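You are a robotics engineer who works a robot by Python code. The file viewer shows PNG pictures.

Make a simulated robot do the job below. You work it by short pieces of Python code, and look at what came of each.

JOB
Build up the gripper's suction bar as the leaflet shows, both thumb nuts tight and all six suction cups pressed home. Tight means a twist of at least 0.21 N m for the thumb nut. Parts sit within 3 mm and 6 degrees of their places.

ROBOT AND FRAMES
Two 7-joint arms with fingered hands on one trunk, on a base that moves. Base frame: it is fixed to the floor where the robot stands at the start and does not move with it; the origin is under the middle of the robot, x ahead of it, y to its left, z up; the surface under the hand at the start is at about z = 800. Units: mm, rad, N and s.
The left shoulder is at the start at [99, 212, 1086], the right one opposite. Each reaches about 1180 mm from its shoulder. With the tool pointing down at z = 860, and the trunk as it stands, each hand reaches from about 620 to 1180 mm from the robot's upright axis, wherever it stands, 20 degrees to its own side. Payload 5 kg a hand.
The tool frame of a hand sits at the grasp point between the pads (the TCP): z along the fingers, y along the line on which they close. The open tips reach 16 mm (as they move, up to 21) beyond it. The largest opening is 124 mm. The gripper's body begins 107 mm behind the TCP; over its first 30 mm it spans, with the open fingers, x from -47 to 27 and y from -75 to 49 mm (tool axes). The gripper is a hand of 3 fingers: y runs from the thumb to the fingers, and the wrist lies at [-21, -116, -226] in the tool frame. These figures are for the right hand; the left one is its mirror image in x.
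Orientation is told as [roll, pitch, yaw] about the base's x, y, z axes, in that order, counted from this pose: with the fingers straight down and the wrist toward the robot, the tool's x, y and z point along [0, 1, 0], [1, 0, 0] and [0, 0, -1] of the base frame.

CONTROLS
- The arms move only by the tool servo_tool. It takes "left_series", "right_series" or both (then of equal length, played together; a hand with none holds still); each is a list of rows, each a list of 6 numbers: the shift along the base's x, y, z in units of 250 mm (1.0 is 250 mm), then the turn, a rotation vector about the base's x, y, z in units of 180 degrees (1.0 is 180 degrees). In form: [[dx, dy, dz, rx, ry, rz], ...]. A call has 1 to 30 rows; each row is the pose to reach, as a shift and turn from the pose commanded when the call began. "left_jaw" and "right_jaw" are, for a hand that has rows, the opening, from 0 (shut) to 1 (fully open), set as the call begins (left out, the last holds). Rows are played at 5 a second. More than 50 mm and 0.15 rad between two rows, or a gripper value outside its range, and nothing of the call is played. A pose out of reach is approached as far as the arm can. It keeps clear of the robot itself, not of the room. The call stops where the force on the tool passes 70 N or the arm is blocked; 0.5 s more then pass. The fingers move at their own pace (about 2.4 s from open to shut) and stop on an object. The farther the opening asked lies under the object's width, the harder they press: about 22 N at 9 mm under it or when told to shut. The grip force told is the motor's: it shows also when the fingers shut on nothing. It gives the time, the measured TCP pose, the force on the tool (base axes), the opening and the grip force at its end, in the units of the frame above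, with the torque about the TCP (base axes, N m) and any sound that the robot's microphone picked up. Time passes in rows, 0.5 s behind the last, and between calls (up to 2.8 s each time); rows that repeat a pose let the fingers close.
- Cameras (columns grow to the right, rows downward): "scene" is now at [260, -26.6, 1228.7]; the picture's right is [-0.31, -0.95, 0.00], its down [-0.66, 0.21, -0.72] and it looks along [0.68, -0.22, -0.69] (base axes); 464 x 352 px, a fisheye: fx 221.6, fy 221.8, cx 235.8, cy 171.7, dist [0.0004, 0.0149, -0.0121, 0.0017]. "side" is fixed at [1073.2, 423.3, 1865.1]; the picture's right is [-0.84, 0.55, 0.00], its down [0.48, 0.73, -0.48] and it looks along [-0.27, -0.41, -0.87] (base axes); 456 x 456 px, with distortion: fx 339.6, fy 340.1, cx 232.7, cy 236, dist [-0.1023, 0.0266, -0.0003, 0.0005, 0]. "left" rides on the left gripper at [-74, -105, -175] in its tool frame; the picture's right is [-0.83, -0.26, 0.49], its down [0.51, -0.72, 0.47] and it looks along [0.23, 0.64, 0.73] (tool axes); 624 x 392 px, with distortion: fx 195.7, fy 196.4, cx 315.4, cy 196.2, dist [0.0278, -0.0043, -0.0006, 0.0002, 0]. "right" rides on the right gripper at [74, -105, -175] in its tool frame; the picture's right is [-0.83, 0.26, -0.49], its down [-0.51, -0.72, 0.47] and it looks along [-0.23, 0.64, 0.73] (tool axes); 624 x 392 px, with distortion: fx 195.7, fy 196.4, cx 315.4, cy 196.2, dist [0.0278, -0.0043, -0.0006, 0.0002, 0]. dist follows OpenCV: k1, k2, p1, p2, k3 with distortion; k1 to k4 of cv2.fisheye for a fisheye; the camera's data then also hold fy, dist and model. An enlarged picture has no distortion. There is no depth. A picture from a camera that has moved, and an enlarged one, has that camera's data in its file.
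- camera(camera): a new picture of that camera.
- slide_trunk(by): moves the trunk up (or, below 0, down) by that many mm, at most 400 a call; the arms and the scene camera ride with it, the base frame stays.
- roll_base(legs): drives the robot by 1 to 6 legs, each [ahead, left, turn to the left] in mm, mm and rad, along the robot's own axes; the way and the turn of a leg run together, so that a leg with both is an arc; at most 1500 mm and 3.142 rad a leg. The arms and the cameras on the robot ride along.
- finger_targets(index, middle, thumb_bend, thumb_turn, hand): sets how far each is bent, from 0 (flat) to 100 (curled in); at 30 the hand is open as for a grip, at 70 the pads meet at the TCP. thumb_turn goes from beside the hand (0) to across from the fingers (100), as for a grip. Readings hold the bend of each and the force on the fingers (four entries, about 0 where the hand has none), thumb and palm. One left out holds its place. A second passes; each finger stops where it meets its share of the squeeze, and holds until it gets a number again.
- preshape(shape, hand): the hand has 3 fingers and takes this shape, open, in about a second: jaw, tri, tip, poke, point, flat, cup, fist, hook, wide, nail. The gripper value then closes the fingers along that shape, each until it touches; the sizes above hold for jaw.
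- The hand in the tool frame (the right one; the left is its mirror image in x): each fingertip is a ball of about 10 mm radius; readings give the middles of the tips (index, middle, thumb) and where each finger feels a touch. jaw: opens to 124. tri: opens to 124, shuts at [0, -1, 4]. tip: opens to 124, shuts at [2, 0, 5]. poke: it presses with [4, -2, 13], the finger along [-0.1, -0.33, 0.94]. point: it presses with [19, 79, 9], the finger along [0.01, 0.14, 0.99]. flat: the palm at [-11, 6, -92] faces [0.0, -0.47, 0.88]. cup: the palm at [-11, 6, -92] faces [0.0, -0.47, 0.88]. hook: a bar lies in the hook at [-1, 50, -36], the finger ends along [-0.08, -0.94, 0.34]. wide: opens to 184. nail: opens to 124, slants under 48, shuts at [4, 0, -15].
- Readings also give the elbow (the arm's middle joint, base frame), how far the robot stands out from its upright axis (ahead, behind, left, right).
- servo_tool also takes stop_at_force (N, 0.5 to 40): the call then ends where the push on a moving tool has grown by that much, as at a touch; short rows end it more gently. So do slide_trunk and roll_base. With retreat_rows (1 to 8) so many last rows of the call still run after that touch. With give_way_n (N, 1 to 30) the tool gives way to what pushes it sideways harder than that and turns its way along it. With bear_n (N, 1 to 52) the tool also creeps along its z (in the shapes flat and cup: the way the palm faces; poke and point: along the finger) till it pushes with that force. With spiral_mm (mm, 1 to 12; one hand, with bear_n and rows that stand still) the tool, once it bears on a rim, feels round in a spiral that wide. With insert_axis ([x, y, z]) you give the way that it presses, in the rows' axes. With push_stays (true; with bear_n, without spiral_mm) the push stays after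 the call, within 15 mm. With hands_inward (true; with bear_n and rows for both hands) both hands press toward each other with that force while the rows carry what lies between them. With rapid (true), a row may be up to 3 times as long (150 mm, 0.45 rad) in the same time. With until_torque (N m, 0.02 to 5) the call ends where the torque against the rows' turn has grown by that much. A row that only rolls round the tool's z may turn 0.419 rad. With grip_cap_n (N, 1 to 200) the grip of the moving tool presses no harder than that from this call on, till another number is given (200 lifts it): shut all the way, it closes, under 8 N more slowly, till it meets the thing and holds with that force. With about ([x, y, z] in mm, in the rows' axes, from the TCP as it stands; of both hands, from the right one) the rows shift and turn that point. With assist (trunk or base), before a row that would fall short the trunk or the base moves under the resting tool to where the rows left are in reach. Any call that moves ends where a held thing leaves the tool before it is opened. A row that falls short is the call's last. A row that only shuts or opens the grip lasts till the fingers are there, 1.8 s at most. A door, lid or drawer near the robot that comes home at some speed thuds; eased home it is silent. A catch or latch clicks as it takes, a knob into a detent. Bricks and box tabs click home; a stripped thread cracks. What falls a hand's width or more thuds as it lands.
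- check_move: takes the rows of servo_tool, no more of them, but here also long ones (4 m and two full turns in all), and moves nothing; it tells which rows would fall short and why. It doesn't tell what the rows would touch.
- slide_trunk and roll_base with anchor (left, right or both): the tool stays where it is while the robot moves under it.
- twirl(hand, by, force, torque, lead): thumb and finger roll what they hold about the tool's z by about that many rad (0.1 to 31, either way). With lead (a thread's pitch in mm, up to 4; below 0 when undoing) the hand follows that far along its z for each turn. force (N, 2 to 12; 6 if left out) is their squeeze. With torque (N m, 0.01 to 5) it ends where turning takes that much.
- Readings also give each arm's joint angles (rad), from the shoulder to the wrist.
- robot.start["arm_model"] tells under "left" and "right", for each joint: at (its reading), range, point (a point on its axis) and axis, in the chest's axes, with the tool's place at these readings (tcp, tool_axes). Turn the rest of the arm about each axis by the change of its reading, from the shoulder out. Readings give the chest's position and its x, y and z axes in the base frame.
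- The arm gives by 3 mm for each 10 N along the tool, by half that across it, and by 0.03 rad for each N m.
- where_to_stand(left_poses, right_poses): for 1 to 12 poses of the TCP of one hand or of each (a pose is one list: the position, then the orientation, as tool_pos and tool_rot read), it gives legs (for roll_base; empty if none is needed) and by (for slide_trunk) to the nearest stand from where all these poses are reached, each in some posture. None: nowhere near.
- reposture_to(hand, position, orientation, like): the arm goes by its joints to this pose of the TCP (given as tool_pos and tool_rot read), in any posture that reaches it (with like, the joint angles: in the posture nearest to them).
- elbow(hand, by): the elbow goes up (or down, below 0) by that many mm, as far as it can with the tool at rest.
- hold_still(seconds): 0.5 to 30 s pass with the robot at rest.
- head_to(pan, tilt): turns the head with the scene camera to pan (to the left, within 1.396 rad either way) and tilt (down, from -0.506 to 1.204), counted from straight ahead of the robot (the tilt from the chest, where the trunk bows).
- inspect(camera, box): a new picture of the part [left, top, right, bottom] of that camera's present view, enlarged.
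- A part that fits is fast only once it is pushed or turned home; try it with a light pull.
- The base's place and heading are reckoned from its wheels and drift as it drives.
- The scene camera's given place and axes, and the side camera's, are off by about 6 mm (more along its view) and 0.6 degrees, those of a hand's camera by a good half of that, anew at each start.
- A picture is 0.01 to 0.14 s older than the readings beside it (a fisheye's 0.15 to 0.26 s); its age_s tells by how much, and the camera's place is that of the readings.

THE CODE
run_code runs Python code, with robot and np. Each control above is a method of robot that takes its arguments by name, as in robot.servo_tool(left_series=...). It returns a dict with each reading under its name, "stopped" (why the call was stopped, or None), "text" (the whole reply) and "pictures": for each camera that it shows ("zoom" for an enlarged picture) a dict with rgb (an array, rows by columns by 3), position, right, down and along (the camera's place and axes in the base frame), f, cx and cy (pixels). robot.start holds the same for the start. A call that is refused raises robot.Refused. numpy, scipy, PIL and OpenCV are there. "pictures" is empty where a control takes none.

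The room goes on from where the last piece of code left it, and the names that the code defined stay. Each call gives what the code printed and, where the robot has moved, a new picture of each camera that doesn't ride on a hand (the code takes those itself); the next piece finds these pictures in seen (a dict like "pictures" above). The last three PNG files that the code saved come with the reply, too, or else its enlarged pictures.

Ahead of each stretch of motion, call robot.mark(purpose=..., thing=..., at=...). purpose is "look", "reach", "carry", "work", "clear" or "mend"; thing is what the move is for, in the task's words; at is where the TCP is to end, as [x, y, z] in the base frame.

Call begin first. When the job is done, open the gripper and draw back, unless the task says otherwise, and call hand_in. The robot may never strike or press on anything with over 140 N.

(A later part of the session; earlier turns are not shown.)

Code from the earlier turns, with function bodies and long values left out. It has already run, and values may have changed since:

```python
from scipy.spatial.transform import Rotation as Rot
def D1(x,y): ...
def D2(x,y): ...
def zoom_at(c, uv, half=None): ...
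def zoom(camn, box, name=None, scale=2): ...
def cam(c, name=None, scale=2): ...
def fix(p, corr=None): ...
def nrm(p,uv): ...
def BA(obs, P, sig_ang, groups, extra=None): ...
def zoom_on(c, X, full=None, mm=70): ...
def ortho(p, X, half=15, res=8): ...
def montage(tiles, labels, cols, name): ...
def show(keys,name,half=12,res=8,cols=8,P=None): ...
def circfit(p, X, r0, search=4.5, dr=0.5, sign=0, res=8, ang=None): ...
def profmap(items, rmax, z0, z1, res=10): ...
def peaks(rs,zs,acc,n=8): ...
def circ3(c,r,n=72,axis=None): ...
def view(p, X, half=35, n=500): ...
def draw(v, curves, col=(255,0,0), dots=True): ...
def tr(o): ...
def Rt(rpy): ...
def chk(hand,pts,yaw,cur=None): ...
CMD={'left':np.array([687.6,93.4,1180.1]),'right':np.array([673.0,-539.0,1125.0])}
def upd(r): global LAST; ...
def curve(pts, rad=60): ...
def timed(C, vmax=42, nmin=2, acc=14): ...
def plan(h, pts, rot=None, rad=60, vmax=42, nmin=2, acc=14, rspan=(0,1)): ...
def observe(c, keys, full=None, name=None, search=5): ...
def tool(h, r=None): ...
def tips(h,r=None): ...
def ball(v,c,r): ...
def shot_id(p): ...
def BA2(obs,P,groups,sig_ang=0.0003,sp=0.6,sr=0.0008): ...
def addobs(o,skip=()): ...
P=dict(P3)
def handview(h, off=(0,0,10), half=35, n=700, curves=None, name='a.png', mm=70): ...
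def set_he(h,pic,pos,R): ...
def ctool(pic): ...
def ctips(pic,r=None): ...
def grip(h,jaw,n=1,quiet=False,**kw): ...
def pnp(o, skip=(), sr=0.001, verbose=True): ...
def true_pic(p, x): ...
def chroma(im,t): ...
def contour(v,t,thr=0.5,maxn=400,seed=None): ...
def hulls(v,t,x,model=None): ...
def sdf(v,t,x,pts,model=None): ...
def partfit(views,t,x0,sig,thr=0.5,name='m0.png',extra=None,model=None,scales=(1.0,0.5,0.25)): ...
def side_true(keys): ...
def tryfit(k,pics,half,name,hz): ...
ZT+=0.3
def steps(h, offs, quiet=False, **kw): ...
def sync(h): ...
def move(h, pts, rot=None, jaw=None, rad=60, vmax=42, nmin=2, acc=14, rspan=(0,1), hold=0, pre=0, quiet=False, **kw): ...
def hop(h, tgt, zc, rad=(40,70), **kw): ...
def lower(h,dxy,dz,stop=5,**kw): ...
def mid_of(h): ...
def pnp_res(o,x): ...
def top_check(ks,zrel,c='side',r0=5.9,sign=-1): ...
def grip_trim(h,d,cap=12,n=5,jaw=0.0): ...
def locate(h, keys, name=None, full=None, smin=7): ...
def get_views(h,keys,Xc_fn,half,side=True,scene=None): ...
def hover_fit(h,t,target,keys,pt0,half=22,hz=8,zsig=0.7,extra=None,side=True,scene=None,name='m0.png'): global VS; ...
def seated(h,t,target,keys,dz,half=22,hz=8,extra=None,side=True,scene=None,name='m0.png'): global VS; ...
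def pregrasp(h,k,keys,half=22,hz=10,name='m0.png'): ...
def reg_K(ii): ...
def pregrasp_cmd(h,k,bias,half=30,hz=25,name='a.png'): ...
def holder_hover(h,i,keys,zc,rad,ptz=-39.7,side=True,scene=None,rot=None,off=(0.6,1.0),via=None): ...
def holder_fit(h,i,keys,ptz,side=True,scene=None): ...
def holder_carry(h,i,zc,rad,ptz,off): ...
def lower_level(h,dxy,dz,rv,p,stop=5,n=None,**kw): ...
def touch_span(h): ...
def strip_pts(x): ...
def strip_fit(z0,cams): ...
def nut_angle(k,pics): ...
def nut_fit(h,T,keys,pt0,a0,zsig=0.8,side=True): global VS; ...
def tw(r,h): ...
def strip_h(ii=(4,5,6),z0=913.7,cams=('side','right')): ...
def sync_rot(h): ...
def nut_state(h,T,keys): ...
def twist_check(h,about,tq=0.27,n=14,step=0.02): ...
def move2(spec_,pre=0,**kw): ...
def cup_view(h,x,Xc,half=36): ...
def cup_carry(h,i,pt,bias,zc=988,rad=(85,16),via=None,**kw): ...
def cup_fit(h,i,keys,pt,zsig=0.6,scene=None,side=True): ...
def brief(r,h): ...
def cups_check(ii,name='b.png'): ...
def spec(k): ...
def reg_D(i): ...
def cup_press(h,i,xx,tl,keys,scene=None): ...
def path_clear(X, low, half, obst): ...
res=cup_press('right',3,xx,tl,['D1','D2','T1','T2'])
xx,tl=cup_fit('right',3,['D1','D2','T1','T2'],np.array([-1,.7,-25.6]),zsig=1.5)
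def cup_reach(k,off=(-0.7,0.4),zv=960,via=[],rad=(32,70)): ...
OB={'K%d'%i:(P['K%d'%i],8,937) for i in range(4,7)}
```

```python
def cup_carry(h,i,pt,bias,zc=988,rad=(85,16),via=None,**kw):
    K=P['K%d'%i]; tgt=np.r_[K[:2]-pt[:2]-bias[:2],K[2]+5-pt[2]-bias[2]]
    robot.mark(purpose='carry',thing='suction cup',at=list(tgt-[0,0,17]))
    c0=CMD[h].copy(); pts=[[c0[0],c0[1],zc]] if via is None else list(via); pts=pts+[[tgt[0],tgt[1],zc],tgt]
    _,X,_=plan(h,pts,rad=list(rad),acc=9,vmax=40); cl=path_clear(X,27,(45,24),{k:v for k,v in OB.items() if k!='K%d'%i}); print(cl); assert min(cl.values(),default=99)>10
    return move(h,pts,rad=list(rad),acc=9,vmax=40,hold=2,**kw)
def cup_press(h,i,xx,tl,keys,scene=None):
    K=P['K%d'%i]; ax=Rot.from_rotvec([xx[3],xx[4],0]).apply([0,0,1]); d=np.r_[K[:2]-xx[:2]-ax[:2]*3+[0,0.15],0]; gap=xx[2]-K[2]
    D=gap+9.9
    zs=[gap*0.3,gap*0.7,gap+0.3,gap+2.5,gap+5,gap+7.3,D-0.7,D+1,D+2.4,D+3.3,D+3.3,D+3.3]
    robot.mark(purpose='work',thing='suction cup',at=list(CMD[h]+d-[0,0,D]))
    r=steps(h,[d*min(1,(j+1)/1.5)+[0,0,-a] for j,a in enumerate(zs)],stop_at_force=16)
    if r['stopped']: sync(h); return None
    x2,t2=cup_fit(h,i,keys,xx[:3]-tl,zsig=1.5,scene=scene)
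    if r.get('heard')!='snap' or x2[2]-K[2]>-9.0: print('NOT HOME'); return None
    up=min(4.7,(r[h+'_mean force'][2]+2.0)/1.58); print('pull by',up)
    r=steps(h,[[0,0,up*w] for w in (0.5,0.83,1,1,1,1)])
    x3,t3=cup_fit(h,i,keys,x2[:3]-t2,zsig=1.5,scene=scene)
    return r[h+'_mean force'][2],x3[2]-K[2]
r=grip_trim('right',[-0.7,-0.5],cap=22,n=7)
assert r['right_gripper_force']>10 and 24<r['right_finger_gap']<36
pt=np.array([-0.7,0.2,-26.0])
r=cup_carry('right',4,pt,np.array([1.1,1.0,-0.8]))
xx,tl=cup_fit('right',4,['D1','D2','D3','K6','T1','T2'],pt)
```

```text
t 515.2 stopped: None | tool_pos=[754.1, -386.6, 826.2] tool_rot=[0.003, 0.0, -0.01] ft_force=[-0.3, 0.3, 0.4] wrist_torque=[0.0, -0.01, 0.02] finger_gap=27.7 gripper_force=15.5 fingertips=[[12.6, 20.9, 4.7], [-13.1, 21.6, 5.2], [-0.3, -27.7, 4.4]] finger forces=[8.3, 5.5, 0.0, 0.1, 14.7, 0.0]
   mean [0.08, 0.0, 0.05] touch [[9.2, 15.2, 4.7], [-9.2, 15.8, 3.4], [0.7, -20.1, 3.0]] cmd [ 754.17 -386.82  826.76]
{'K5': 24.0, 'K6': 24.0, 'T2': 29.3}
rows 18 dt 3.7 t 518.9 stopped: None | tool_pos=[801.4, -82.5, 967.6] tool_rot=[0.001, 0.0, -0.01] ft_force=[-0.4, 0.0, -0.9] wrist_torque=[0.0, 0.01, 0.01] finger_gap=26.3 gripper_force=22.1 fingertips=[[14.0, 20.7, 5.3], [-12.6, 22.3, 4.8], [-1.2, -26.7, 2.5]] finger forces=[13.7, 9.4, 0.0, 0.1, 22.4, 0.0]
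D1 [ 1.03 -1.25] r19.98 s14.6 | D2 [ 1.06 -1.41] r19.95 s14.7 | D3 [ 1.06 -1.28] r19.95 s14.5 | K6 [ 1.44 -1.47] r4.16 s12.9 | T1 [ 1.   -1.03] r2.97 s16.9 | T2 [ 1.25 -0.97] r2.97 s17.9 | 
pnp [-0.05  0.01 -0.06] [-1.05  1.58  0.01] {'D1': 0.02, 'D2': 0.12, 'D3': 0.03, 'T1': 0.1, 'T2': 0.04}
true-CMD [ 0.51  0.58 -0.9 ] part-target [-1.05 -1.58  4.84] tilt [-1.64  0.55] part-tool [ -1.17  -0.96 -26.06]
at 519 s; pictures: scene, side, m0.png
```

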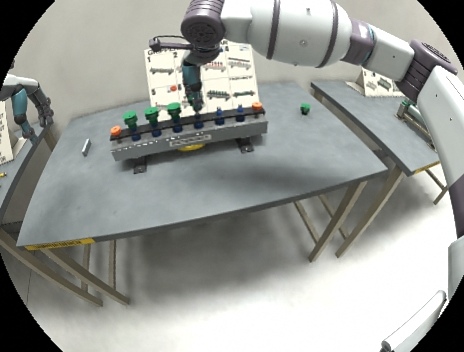

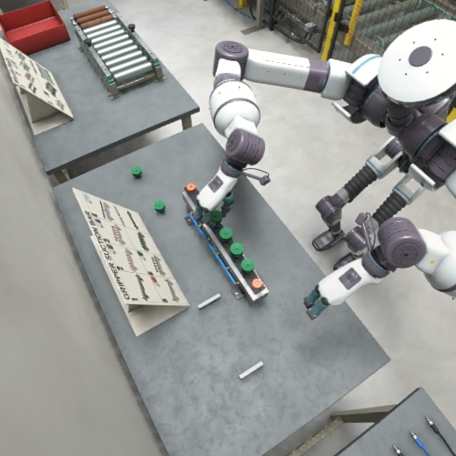

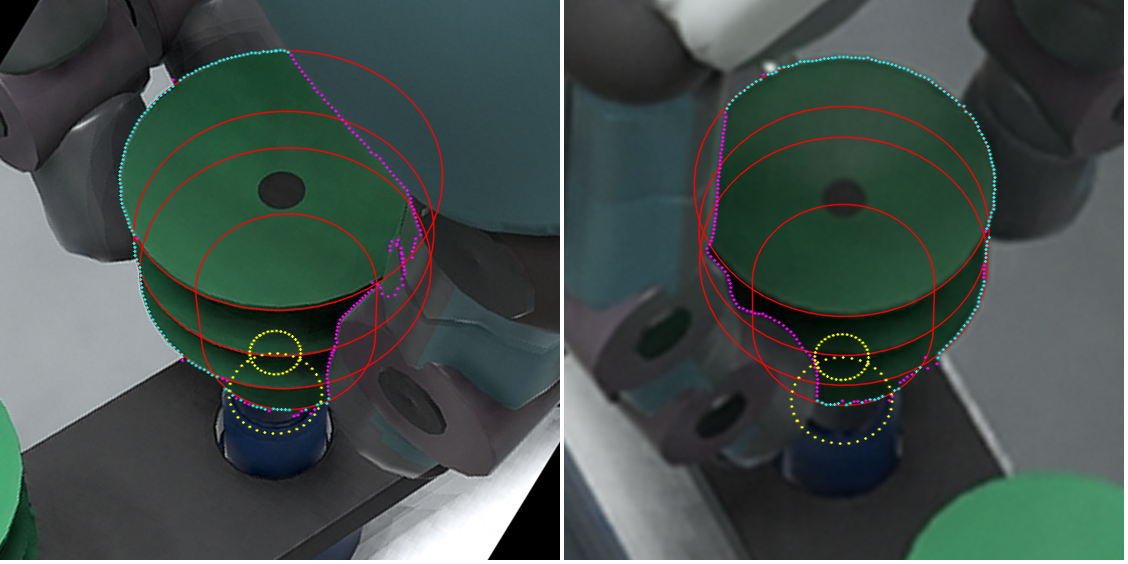

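```python
res=cup_press('right',4,xx,tl,['D1','D2','D3','T1','T2']); print(res)
```

```text
t 521.5 stopped: None | tool_pos=[802.3, -81.1, 952.5] tool_rot=[0.004, -0.002, -0.01] ft_force=[-0.7, -2.9, 5.5] wrist_torque=[0.03, 0.03, 0.0] finger_gap=25.6 gripper_force=22.0 fingertips=[[12.0, 20.6, 5.2], [-12.6, 22.3, 4.8], [0.5, -27.8, 4.3]] finger forces=[13.3, 9.6, 0.0, 0.0, 22.6, 0.0]
   HEARD snap
   mean [-0.73, -2.7, 5.51] touch [[9.1, 14.7, 5.0], [-8.8, 15.8, 4.9], [1.6, -19.2, 4.0]] cmd [802.93 -81.32 950.  ]
D1 [ 0.19 -0.62] r20.01 s14.8 | D2 [ 0.25 -0.91] r20.01 s14.2 | D3 [ 0.25 -0.97] r20.01 s14.8 | T1 [ 0.06 -0.44] r3.00 s16.3 | T2 [ 0.53 -1.81] r2.97 s17.5 | 
pnp [ 0.01  0.   -0.06] [ 0.09  1.05 -0.58] {'D1': 0.03, 'D2': 0.1, 'D3': 0.08, 'T1': 0.07, 'T2': 0.04}
true-CMD [ 0.59 -0.16  2.1 ] part-target [ -0.15   0.45 -10.05] tilt [0.47 0.34] part-tool [ -1.36   0.17 -25.92]
pull by 4.7
t 522.8 stopped: None | tool_pos=[802.4, -81.2, 953.0] tool_rot=[0.003, 0.0, -0.01] ft_force=[-2.1, -2.6, -2.1] wrist_torque=[0.0, -0.04, 0.02] finger_gap=25.1 gripper_force=21.9 fingertips=[[12.0, 20.6, 5.2], [-12.6, 22.3, 4.8], [0.5, -27.8, 4.3]] finger forces=[13.0, 8.6, 0.1, 0.0, 21.6, 0.0]
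   mean [-1.18, -2.62, -2.66] touch [[9.1, 14.3, 4.5], [-9.0, 15.8, 3.9], [0.4, -20.3, 4.3]] cmd [802.93 -81.32 954.7 ]
D1 [ 0.66 -0.72] r20.04 s14.7 | D2 [ 0.62 -1.09] r20.01 s14.5 | D3 [ 0.59 -1.19] r20.01 s14.7 | T1 [ 0.56 -0.41] r3.00 s16.5 | T2 [ 0.53 -1.53] r2.97 s17.5 | 
pnp [-0.06  0.   -0.03] [-0.23  1.37 -0.59] {'D1': 0.02, 'D2': 0.11, 'D3': 0.03, 'T1': 0.09, 'T2': 0.02}
true-CMD [ 0.68 -0.22 -2.12] part-target [ -0.09   0.4  -10.11] tilt [0.45 0.32] part-tool [ -1.39   0.18 -26.45]
(-2.66, np.float64(-10.106597735389528))
at 523 s; pictures: scene, side, m0.png
```

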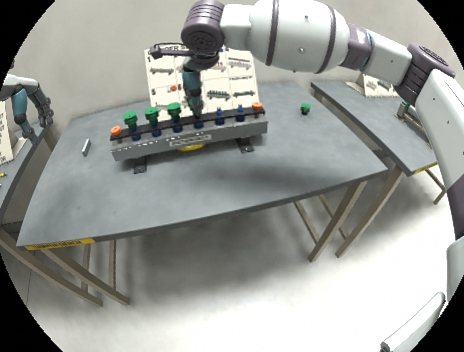

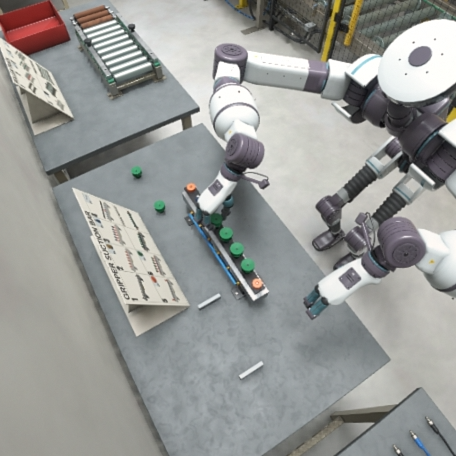

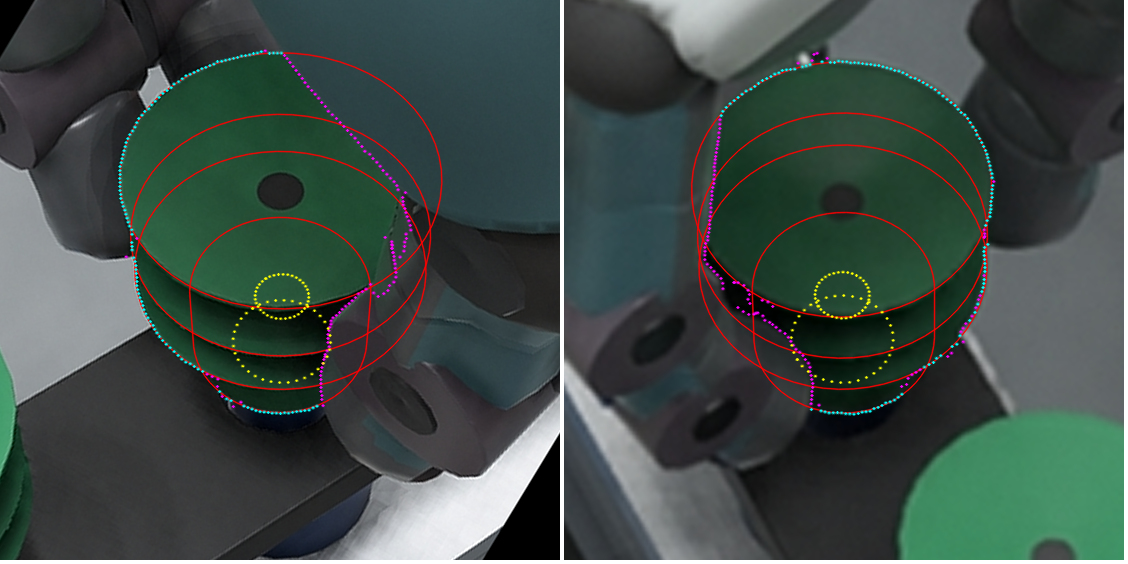

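```python
pt=cup_reach('C6',zv=985)
reg_D(4)
print(pt)
```

```text
{'K4': 5.5, 'K5': 46.6, 'K6': 42.4, 'T2': 44.8}
Traceback (most recent call last):
  File "code116", line 1, in <module>
    pt=cup_reach('C6',zv=985)
  File "code112", line 6, in cup_reach
    _,X,_=plan('right',pts,rad=list(rad),acc=10); cl=path_clear(X,18,(55,25),OB); print(cl); assert min(cl.values(),default=99)>12
                                                                                                    ^^^^^^^^^^^^^^^^^^^^^^^^^^^^^^
AssertionError
at 523 s; pictures: none, as the robot has not moved
```

```python
OB.pop('K4')
pt=cup_reach('C6',zv=985)
reg_D(4)
print(pt)
```

```text
{'K5': 46.6, 'K6': 42.4, 'T2': 44.8}
rows 16 dt 5.2 t 528.0 stopped: None | tool_pos=[909.1, -318.0, 826.6] tool_rot=[0.003, 0.001, -0.01] ft_force=[0.0, -0.3, 0.0] wrist_torque=[-0.04, -0.01, -0.01] finger_gap=56.2 gripper_force=0.1 fingertips=[[11.5, 37.3, 4.9], [-11.9, 37.7, 4.7], [-0.5, -40.4, 3.0]] finger forces=[0.1, 0.0, 0.0, 0.1, 0.1, 0.0]
part-map [-1.3   0.51  0.  ] part-tool [ -1.6    0.41 -26.7 ]
D 4 [0.16 0.06] 9.1
[ -1.6    0.41 -26.7 ]
at 528 s; pictures: scene, side, a.png
```

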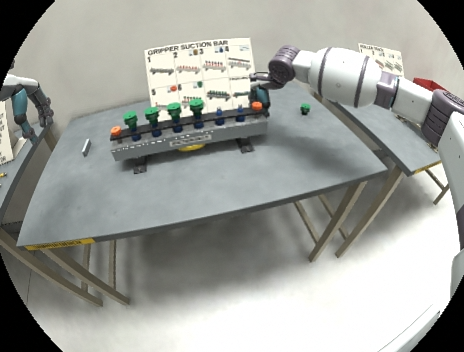

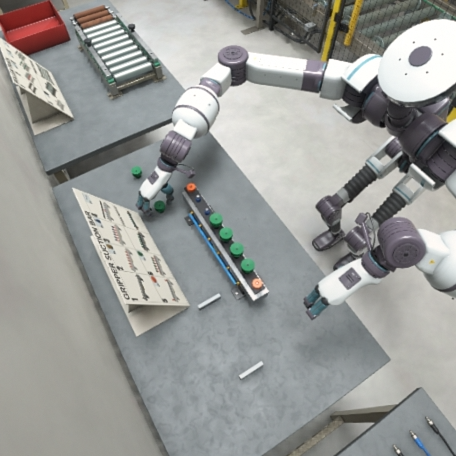

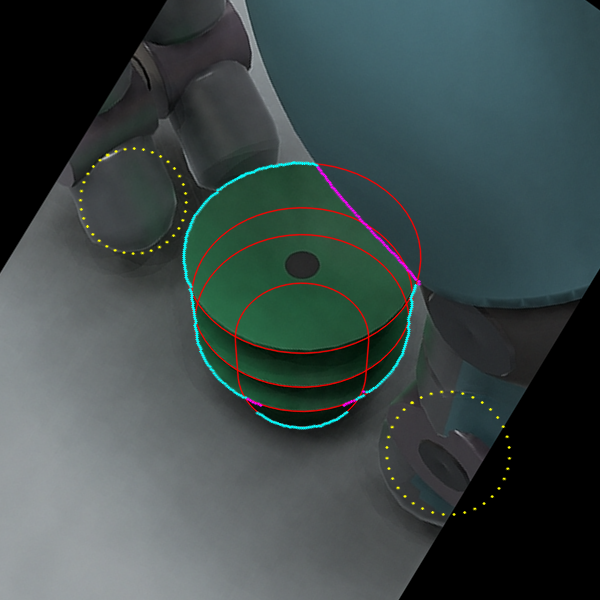

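```python
r=grip_trim('right',[-1.0,0.4],cap=22,n=7)
pt=np.array([-0.8,0.0,-26.0])
K=P['K5']; bias=np.array([0.7,0.8,-0.8]); tgt=np.r_[K[:2]-pt[:2]-bias[:2],K[2]+5-pt[2]-bias[2]]
c0=CMD['right'].copy()
_,X,_=plan('right',[[c0[0],c0[1],988],[tgt[0],tgt[1],988],tgt],rad=[70,16],acc=9,vmax=40)
print(np.round(X)); print(path_clear(X,27,(45,24),OB))
```

```text
t 529.9 stopped: None | tool_pos=[907.8, -317.4, 826.5] tool_rot=[0.003, 0.0, -0.01] ft_force=[-0.6, 0.1, 0.0] wrist_torque=[0.02, 0.02, -0.01] finger_gap=28.4 gripper_force=16.6 fingertips=[[13.4, 21.2, 4.3], [-13.1, 23.4, 4.3], [-0.1, -28.2, 3.0]] finger forces=[8.6, 6.9, 0.0, 0.0, 15.6, 0.0]
   mean [0.1, 0.12, 0.14] touch [[7.2, 16.0, 4.9], [-9.5, 16.1, 3.7], [-1.4, -20.6, 2.6]] cmd [ 906.93 -317.49  826.76]
[[ 907. -317.  832.]
 [ 907. -317.  845.]
 [ 907. -317.  866.]
 [ 907. -317.  895.]
 [ 907. -317.  932.]
 [ 900. -306.  965.]
 [ 884. -281.  985.]
 [ 865. -250.  988.]
 [ 846. -220.  988.]
 [ 827. -189.  988.]
 [ 812. -164.  988.]
 [ 802. -148.  984.]
 [ 800. -145.  972.]
 [ 800. -145.  968.]]
{'K5': 4.0, 'K6': 24.0, 'T2': 30.0}
at 530 s; pictures: scene, side
```

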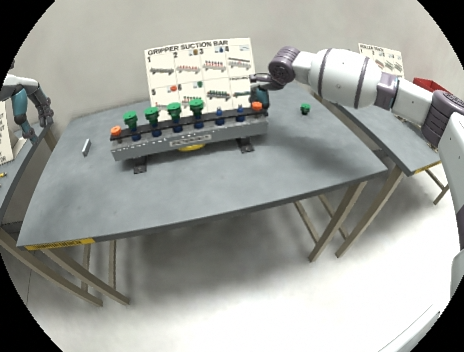

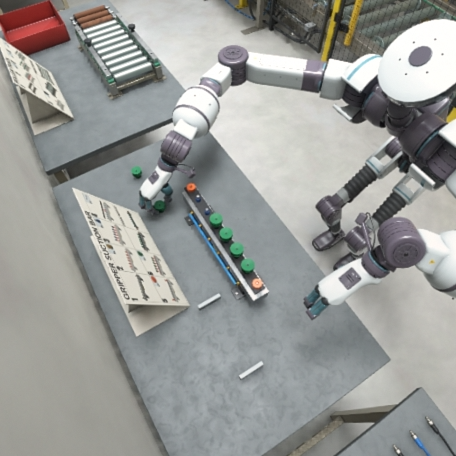

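```python
r=cup_carry('right',5,pt,np.array([0.7,0.8,-0.8]),rad=(70,16))
xx,tl=cup_fit('right',5,['D2','D3','D4','T1','T2'],pt)
```

```text
{'K6': 24.0, 'T2': 30.0}
rows 16 dt 3.2 t 533.1 stopped: None | tool_pos=[798.8, -144.9, 967.2] tool_rot=[0.003, 0.0, -0.01] ft_force=[-0.5, 0.4, -0.9] wrist_torque=[0.02, -0.01, -0.03] finger_gap=25.9 gripper_force=15.3 fingertips=[[13.4, 21.2, 4.3], [-12.5, 22.0, 5.0], [-0.2, -28.5, 4.2]] finger forces=[8.5, 7.0, 0.0, 0.0, 14.8, 0.1]
D2 [ 1.16 -1.22] r20.04 s14.4 | D3 [ 1.16 -1.34] r20.04 s15.0 | D4 [ 1.31 -1.53] r20.04 s14.7 | T2 [ 1.44 -2.12] r3.00 s18.4 | 
pnp [ 0.04  0.01 -0.04] [-0.92  1.42 -0.51] {'D2': 0.01, 'D3': 0.06, 'D4': 0.03, 'T2': 0.03}
true-CMD [ 0.53  0.36 -0.83] part-target [-0.29 -1.35  3.72] tilt [-0.41  0.07] part-tool [ -0.92  -0.91 -27.25]
at 533 s; pictures: scene, side, m0.png
```

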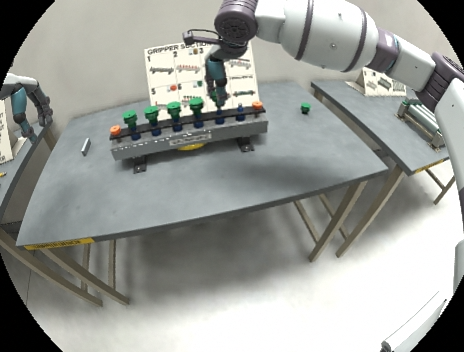

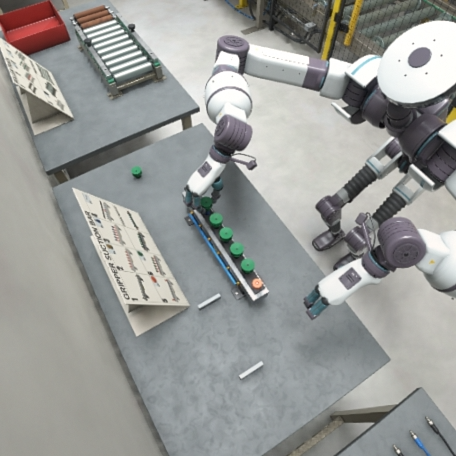

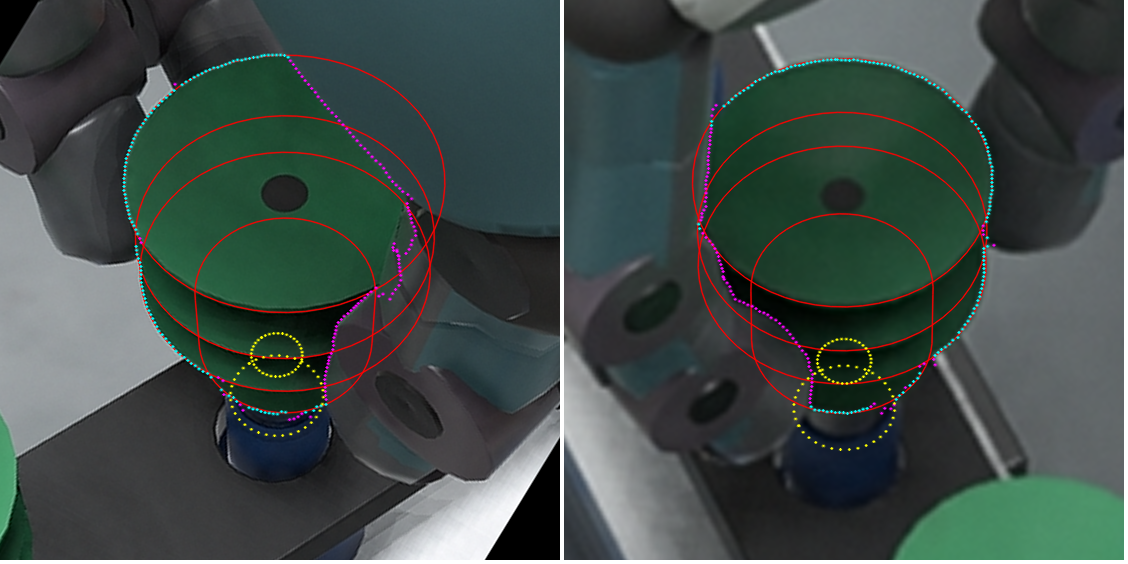

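```python
res=cup_press('right',5,xx,tl,['D2','D3','D4','T2']); print(res)
```

```text
t 535.7 stopped: None | tool_pos=[801.2, -143.7, 954.0] tool_rot=[0.003, -0.002, -0.008] ft_force=[-1.6, 1.0, 2.9] wrist_torque=[0.0, 0.01, 0.04] finger_gap=27.0 gripper_force=21.5 fingertips=[[12.1, 20.7, 5.0], [-13.6, 21.7, 4.7], [0.4, -26.2, 2.8]] finger forces=[12.4, 9.5, 0.1, 0.0, 21.4, 0.1]
   HEARD snap
   mean [-0.95, -0.16, 2.99] touch [[7.5, 15.8, 5.9], [-8.0, 15.5, 4.3], [-0.3, -19.5, 3.2]] cmd [ 800.65 -143.48  951.11]
D2 [ 0.78 -3.28] r19.89 s14.6 | D3 [ 0.62 -3.  ] r19.89 s14.7 | D4 [ 0.53 -2.75] r19.89 s15.2 | T2 [ 0.19 -2.47] r3.00 s18.4 | 
pnp [ 0.02 -0.01  0.11] [-0.89  2.61  0.48] {'D2': 0.08, 'D3': 0.01, 'D4': 0.07, 'T2': 0.07}
true-CMD [0.68 0.28 1.45] part-target [  0.23   0.37 -10.08] tilt [ 0.92 -0.32] part-tool [ -0.84  -0.59 -26.41]
pull by 3.1582278481012658
t 537.0 stopped: None | tool_pos=[801.1, -143.7, 954.2] tool_rot=[0.003, 0.0, -0.008] ft_force=[0.0, 0.8, -2.1] wrist_torque=[-0.02, -0.06, 0.03] finger_gap=27.1 gripper_force=22.1 fingertips=[[12.1, 20.7, 5.0], [-13.6, 21.7, 4.7], [0.4, -26.2, 2.8]] finger forces=[12.0, 9.6, 0.1, 0.0, 20.8, 0.0]
   mean [-0.46, -0.15, -1.78] touch [[7.9, 16.4, 5.4], [-8.3, 16.5, 3.6], [-1.4, -19.0, 2.3]] cmd [ 800.65 -143.48  954.27]
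D2 [ 0.88 -3.22] r19.89 s14.4 | D3 [ 0.69 -2.94] r19.92 s14.1 | D4 [ 0.59 -2.72] r19.89 s15.1 | T2 [ 0.22 -2.47] r3.00 s17.7 | 
pnp [ 0.02 -0.01  0.12] [-0.93  2.56  0.43] {'D2': 0.1, 'D3': 0.02, 'D4': 0.07, 'T2': 0.07}
true-CMD [ 0.62  0.28 -1.45] part-target [  0.28   0.37 -10.11] tilt [ 0.9  -0.35] part-tool [ -0.72  -0.59 -26.69]
(-1.78, np.float64(-10.105664353593284))
at 537 s; pictures: scene, side, m0.png
```

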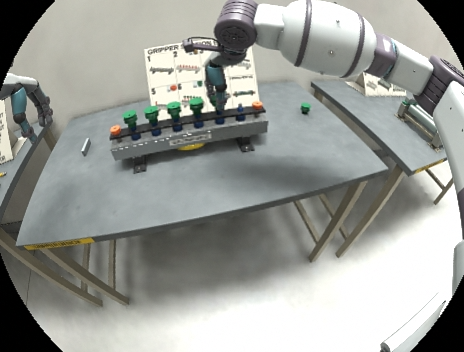

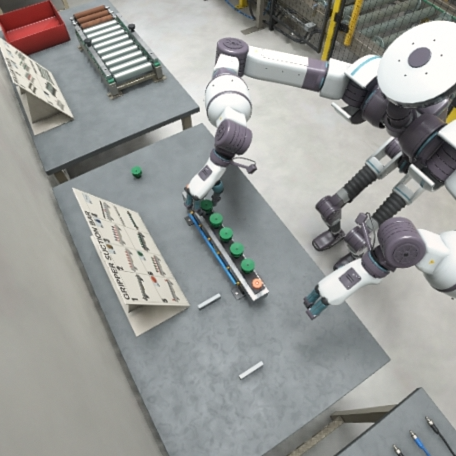

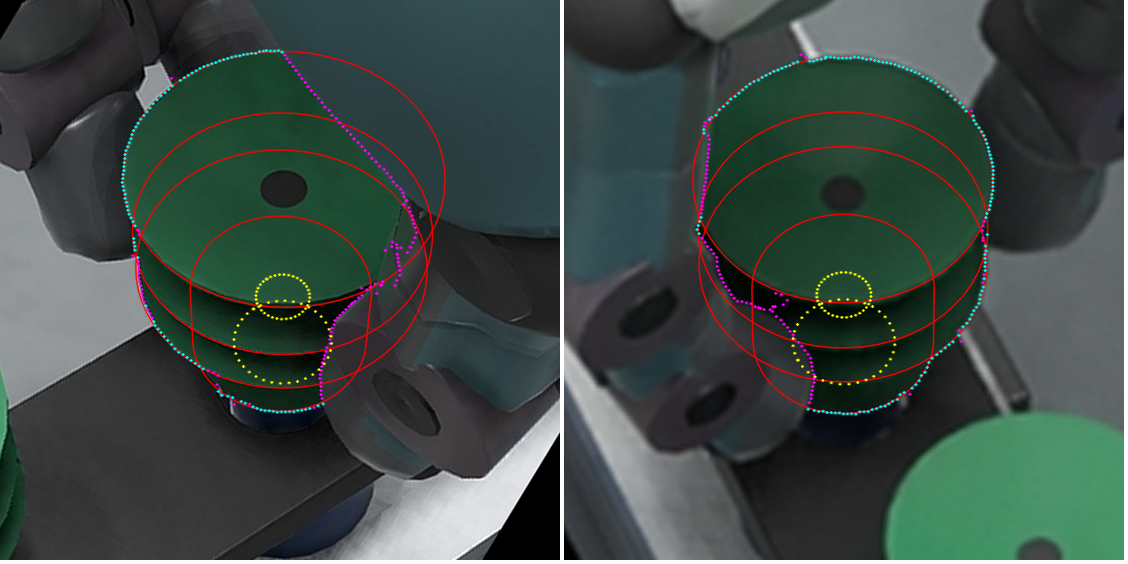

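```python
OB.pop('K5')
pt=cup_reach('C5',zv=975,rad=(32,90))
reg_D(5)
print(pt)
```

```text
{'K6': 47.7, 'T2': 47.3}
rows 19 dt 5.5 t 542.5 stopped: None | tool_pos=[909.6, -518.2, 827.1] tool_rot=[0.003, 0.0, -0.01] ft_force=[0.7, -1.1, -0.2] wrist_torque=[0.03, 0.01, 0.02] finger_gap=57.0 gripper_force=0.0 fingertips=[[11.1, 38.6, 4.7], [-11.7, 38.3, 5.8], [0.1, -39.1, 3.4]] finger forces=[0.0, 0.1, 0.1, 0.0, 0.1, 0.0]
part-map [-1.01  1.1  -0.  ] part-tool [ -1.31   1.   -26.7 ]
D 5 [ 0.22 -0.19] 9.3
[ -1.31   1.   -26.7 ]
at 543 s; pictures: scene, side, a.png
```

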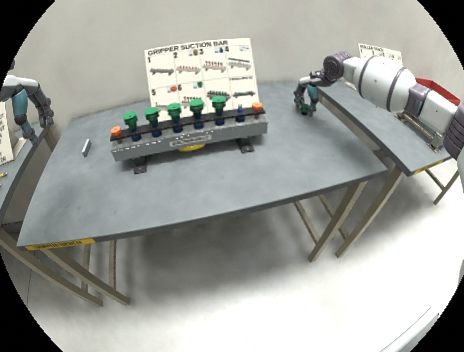

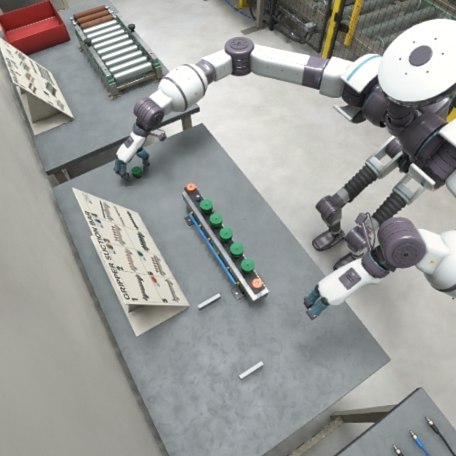

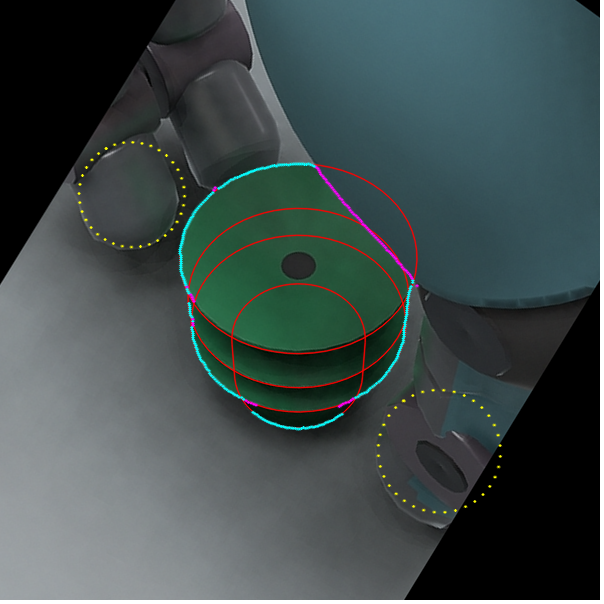

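```python
r=grip_trim('right',[-0.7,1.0],cap=22,n=7)
print(r['right_finger_gap'] if 'right_finger_gap' in r else [k for k in r if 'gap' in k])
g=[v for k,v in r.items() if 'gap' in k and k.startswith('right')][0]
assert 23<g<33
pt=np.array([-0.8,-0.3,-26.5])
r=cup_carry('right',6,pt,np.array([0.6,0.4,-0.8]),rad=(110,16))
xx,tl=cup_fit('right',6,['D3','D4','D5','T2'],pt)
```

```text
t 544.2 stopped: None | tool_pos=[909.2, -517.4, 828.1] tool_rot=[0.003, 0.0, -0.01] ft_force=[0.2, 0.5, -0.8] wrist_torque=[-0.02, 0.04, -0.01] finger_gap=29.7 gripper_force=21.8 fingertips=[[12.4, 23.0, 5.4], [-12.7, 23.0, 4.4], [1.3, -26.0, 3.4]] finger forces=[10.3, 10.2, 0.0, 0.0, 20.9, 0.0]
   mean [0.14, 0.06, 0.02] touch [[8.4, 17.3, 4.5], [-10.1, 17.8, 3.6], [0.7, -18.1, 3.6]] cmd [ 909.25 -517.08  826.76]
29.7
{'T2': 27.3}
rows 18 dt 3.9 t 548.1 stopped: None | tool_pos=[799.8, -207.6, 969.4] tool_rot=[0.003, 0.0, -0.01] ft_force=[0.0, 0.5, -1.1] wrist_torque=[-0.02, 0.0, -0.06] finger_gap=27.9 gripper_force=21.9 fingertips=[[11.4, 21.9, 5.3], [-12.7, 23.0, 4.4], [0.3, -25.4, 2.4]] finger forces=[10.2, 10.0, 0.1, 0.1, 21.0, 0.0]
D3 [ 0.91 -0.56] r20.01 s15.4 | D4 [ 0.91 -0.69] r19.98 s14.0 | D5 [ 1.   -1.16] r19.98 s14.8 | T2 [1.28 1.06] r2.61 s2.7 | 
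pnp [ 0.02  0.   -0.01] [-0.41  0.96 -0.89] {'D3': 0.05, 'D4': 0.1, 'D5': 0.07}
true-CMD [ 0.95 -0.04 -1.33] part-target [ 0.81 -0.95  5.27] tilt [-0.06  0.81] part-tool [ -0.34  -0.82 -25.7 ]
at 548 s; pictures: scene, side, m0.png
```

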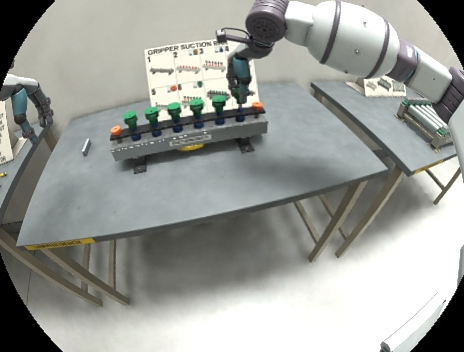

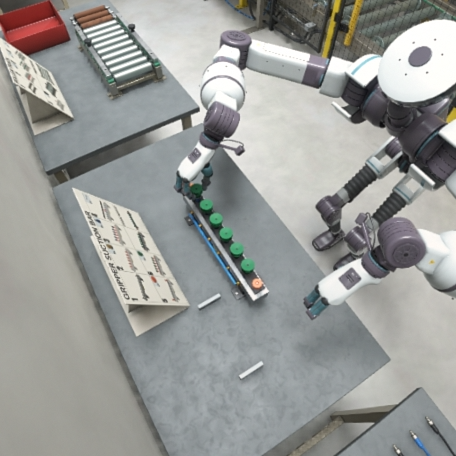

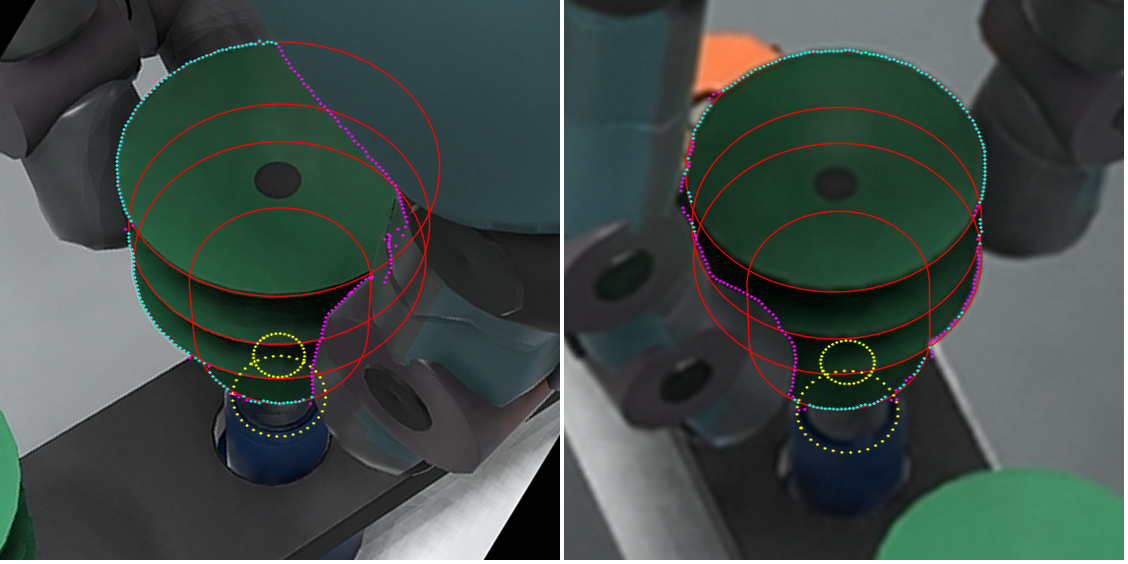

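```python
res=cup_press('right',6,xx,tl,['D2','D3','D4','D5']); print(res)
```

```text
t 550.7 stopped: None | tool_pos=[796.9, -206.4, 953.1] tool_rot=[0.001, -0.002, -0.01] ft_force=[-1.3, -0.7, 4.7] wrist_torque=[-0.04, -0.02, 0.0] finger_gap=27.6 gripper_force=21.6 fingertips=[[11.4, 21.9, 5.3], [-12.5, 22.9, 5.2], [-1.5, -27.3, 2.8]] finger forces=[10.5, 13.2, 0.0, 0.0, 22.3, 0.1]
   HEARD snap
   mean [-0.17, -0.17, 3.92] touch [[9.6, 15.4, 4.2], [-9.4, 17.0, 5.7], [0.6, -18.4, 3.3]] cmd [ 797.67 -205.49  950.08]
D2 [ 0.66 -2.38] r19.89 s14.9 | D3 [ 0.62 -2.  ] r19.86 s15.1 | D4 [ 0.75 -1.69] r19.86 s13.8 | D5 [ 0.88 -1.81] r19.86 s14.5 | 
pnp [ 0.06  0.   -0.  ] [-0.99  1.56  0.33] {'D2': 0.1, 'D3': 0.07, 'D4': 0.15, 'D5': 0.12}
true-CMD [1.14 0.23 1.77] part-target [ -0.29   0.44 -10.05] tilt [0.41 0.72] part-tool [ -0.77  -0.8  -25.65]
pull by 3.7468354430379747
t 552.0 stopped: None | tool_pos=[796.9, -206.6, 953.3] tool_rot=[0.001, 0.0, -0.008] ft_force=[-0.5, 0.5, -2.1] wrist_torque=[0.02, -0.04, 0.04] finger_gap=27.6 gripper_force=22.6 fingertips=[[11.4, 21.9, 5.3], [-12.5, 22.9, 5.2], [0.1, -27.2, 2.9]] finger forces=[10.7, 12.5, 0.1, 0.1, 22.1, 0.0]
   mean [-0.28, -0.22, -1.86] touch [[9.0, 16.0, 4.7], [-10.0, 16.5, 4.7], [-0.5, -19.4, 3.8]] cmd [ 797.67 -205.49  953.82]
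D2 [ 0.78 -2.28] r19.89 s15.2 | D3 [ 0.75 -1.97] r19.89 s15.1 | D4 [ 0.88 -1.66] r19.89 s14.6 | D5 [ 1.   -1.81] r19.86 s15.0 | 
pnp [ 0.06  0.   -0.  ] [-1.07  1.56  0.26] {'D2': 0.08, 'D3': 0.07, 'D4': 0.15, 'D5': 0.12}
true-CMD [ 1.15  0.07 -1.73] part-target [ -0.32   0.44 -10.07] tilt [0.46 0.79] part-tool [ -0.82  -0.63 -25.92]
(-1.86, np.float64(-10.067452514999218))
at 552 s; pictures: scene, side, m0.png
```

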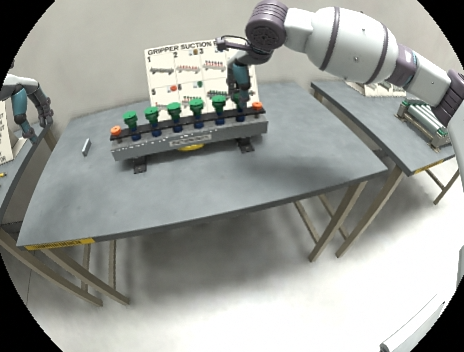

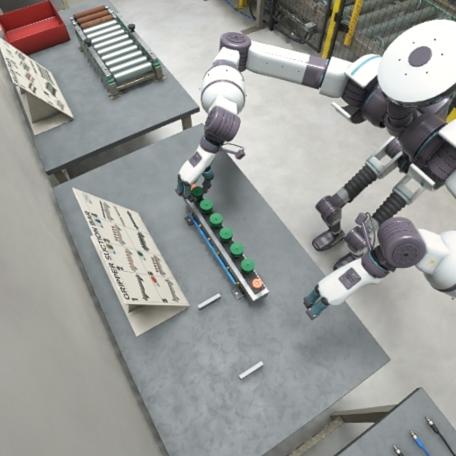

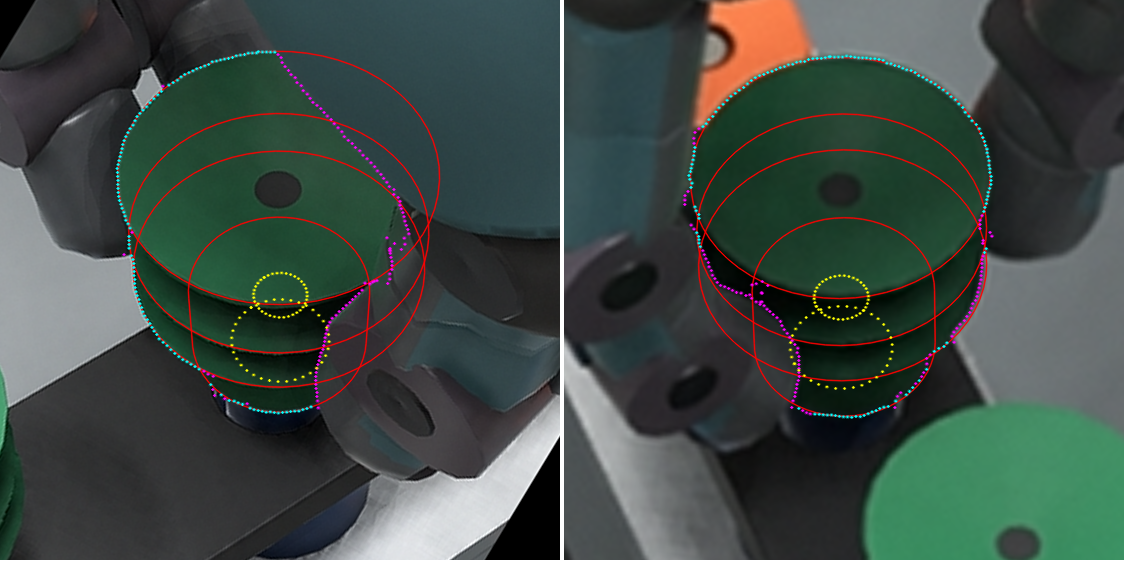

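```python
c0=CMD['right'].copy(); end=[730,-380,1040]
robot.mark(purpose='clear',thing='suction cup',at=end)
r=move('right',[[c0[0],c0[1],1025],end],rad=[35],jaw=0.7,pre=2,acc=10)
reg_D(6)
a=robot.inspect(camera='scene',box=[100,85,280,185])['pictures']['zoom']['rgb']
b=robot.inspect(camera='side',box=[160,170,300,310])['pictures']['zoom']['rgb']
from PIL import Image
Image.fromarray(a).save('a.png'); Image.fromarray(b).save('b.png')
```

```text
rows 12 dt 4.4 t 556.4 stopped: None | tool_pos=[729.6, -381.6, 1038.9] tool_rot=[0.003, 0.0, -0.01] ft_force=[-0.5, -0.2, 0.2] wrist_torque=[0.01, 0.02, -0.01] finger_gap=86.0 gripper_force=0.2 fingertips=[[12.8, 52.9, 5.0], [-11.4, 52.3, 4.7], [0.6, -53.7, 4.2]] finger forces=[0.0, 0.0, 0.0, 0.0, 0.0, 0.0]
D 6 [0.31 0.09] 9.2
at 556 s; pictures: scene, side, a.png, b.png
```

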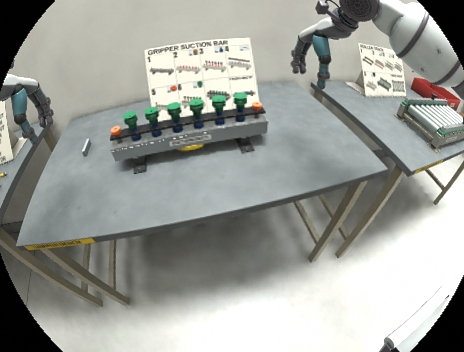

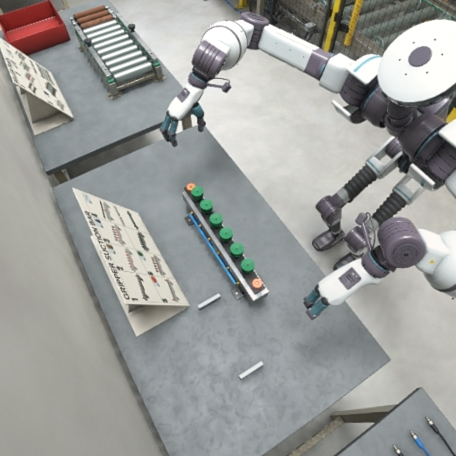

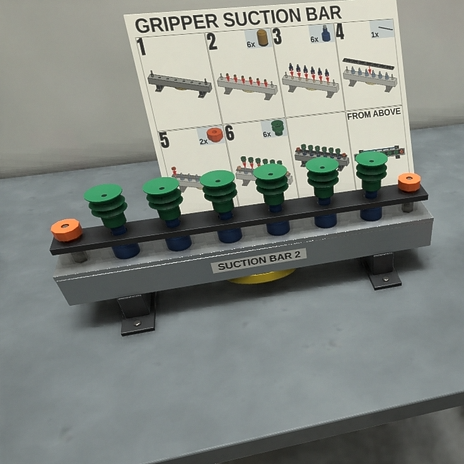

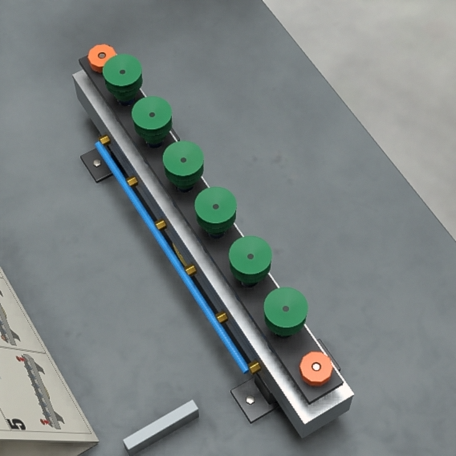

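```python
SK=['D1','D2','D3','D4','D5','D6']
try:
    cups_check([1,2,3,4,5,6])
except Exception as e:
    print('err',e)
s0=robot.start['pictures']['side']['rgb']; s1=robot.camera(camera='side')['pictures']['side']['rgb']
Image.fromarray(np.hstack([s0,s1])).resize((1824,912),Image.LANCZOS).save('c.png')
```

```text
D1 [-0.28 -0.16] r19.74 s7.2 | D2 [-0.16 -0.16] r19.83 s7.9 | D3 [-0.06 -0.12] r19.98 s9.9 | D4 [-0.31  0.06] r19.83 s9.3 | D5 [-0.44 -0.22] r19.86 s8.6 | D6 [0.19 0.22] r19.83 s8.6 | 
pnp [ 0.   -0.   -0.01] [-0.35  0.14  0.25] {'D1': 0.06, 'D2': 0.03, 'D3': 0.07, 'D4': 0.1, 'D5': 0.33, 'D6': 0.24}
cup 1 [  0.04   0.03 -10.08] [ 0.05 -0.08]
cup 2 [  0.26   0.03 -10.21] [ 0.31 -0.48]
cup 3 [  0.02   0.02 -10.22] [ 0.36 -0.1 ]
cup 4 [ 0.28  0.3  -9.99] [ 0.56 -0.33]
cup 5 [  0.31  -0.03 -10.08] [ 0.25 -0.33]
cup 6 [  0.22   0.16 -10.1 ] [ 0.29 -0.05]
at 556 s; pictures: b.png, c.png
```

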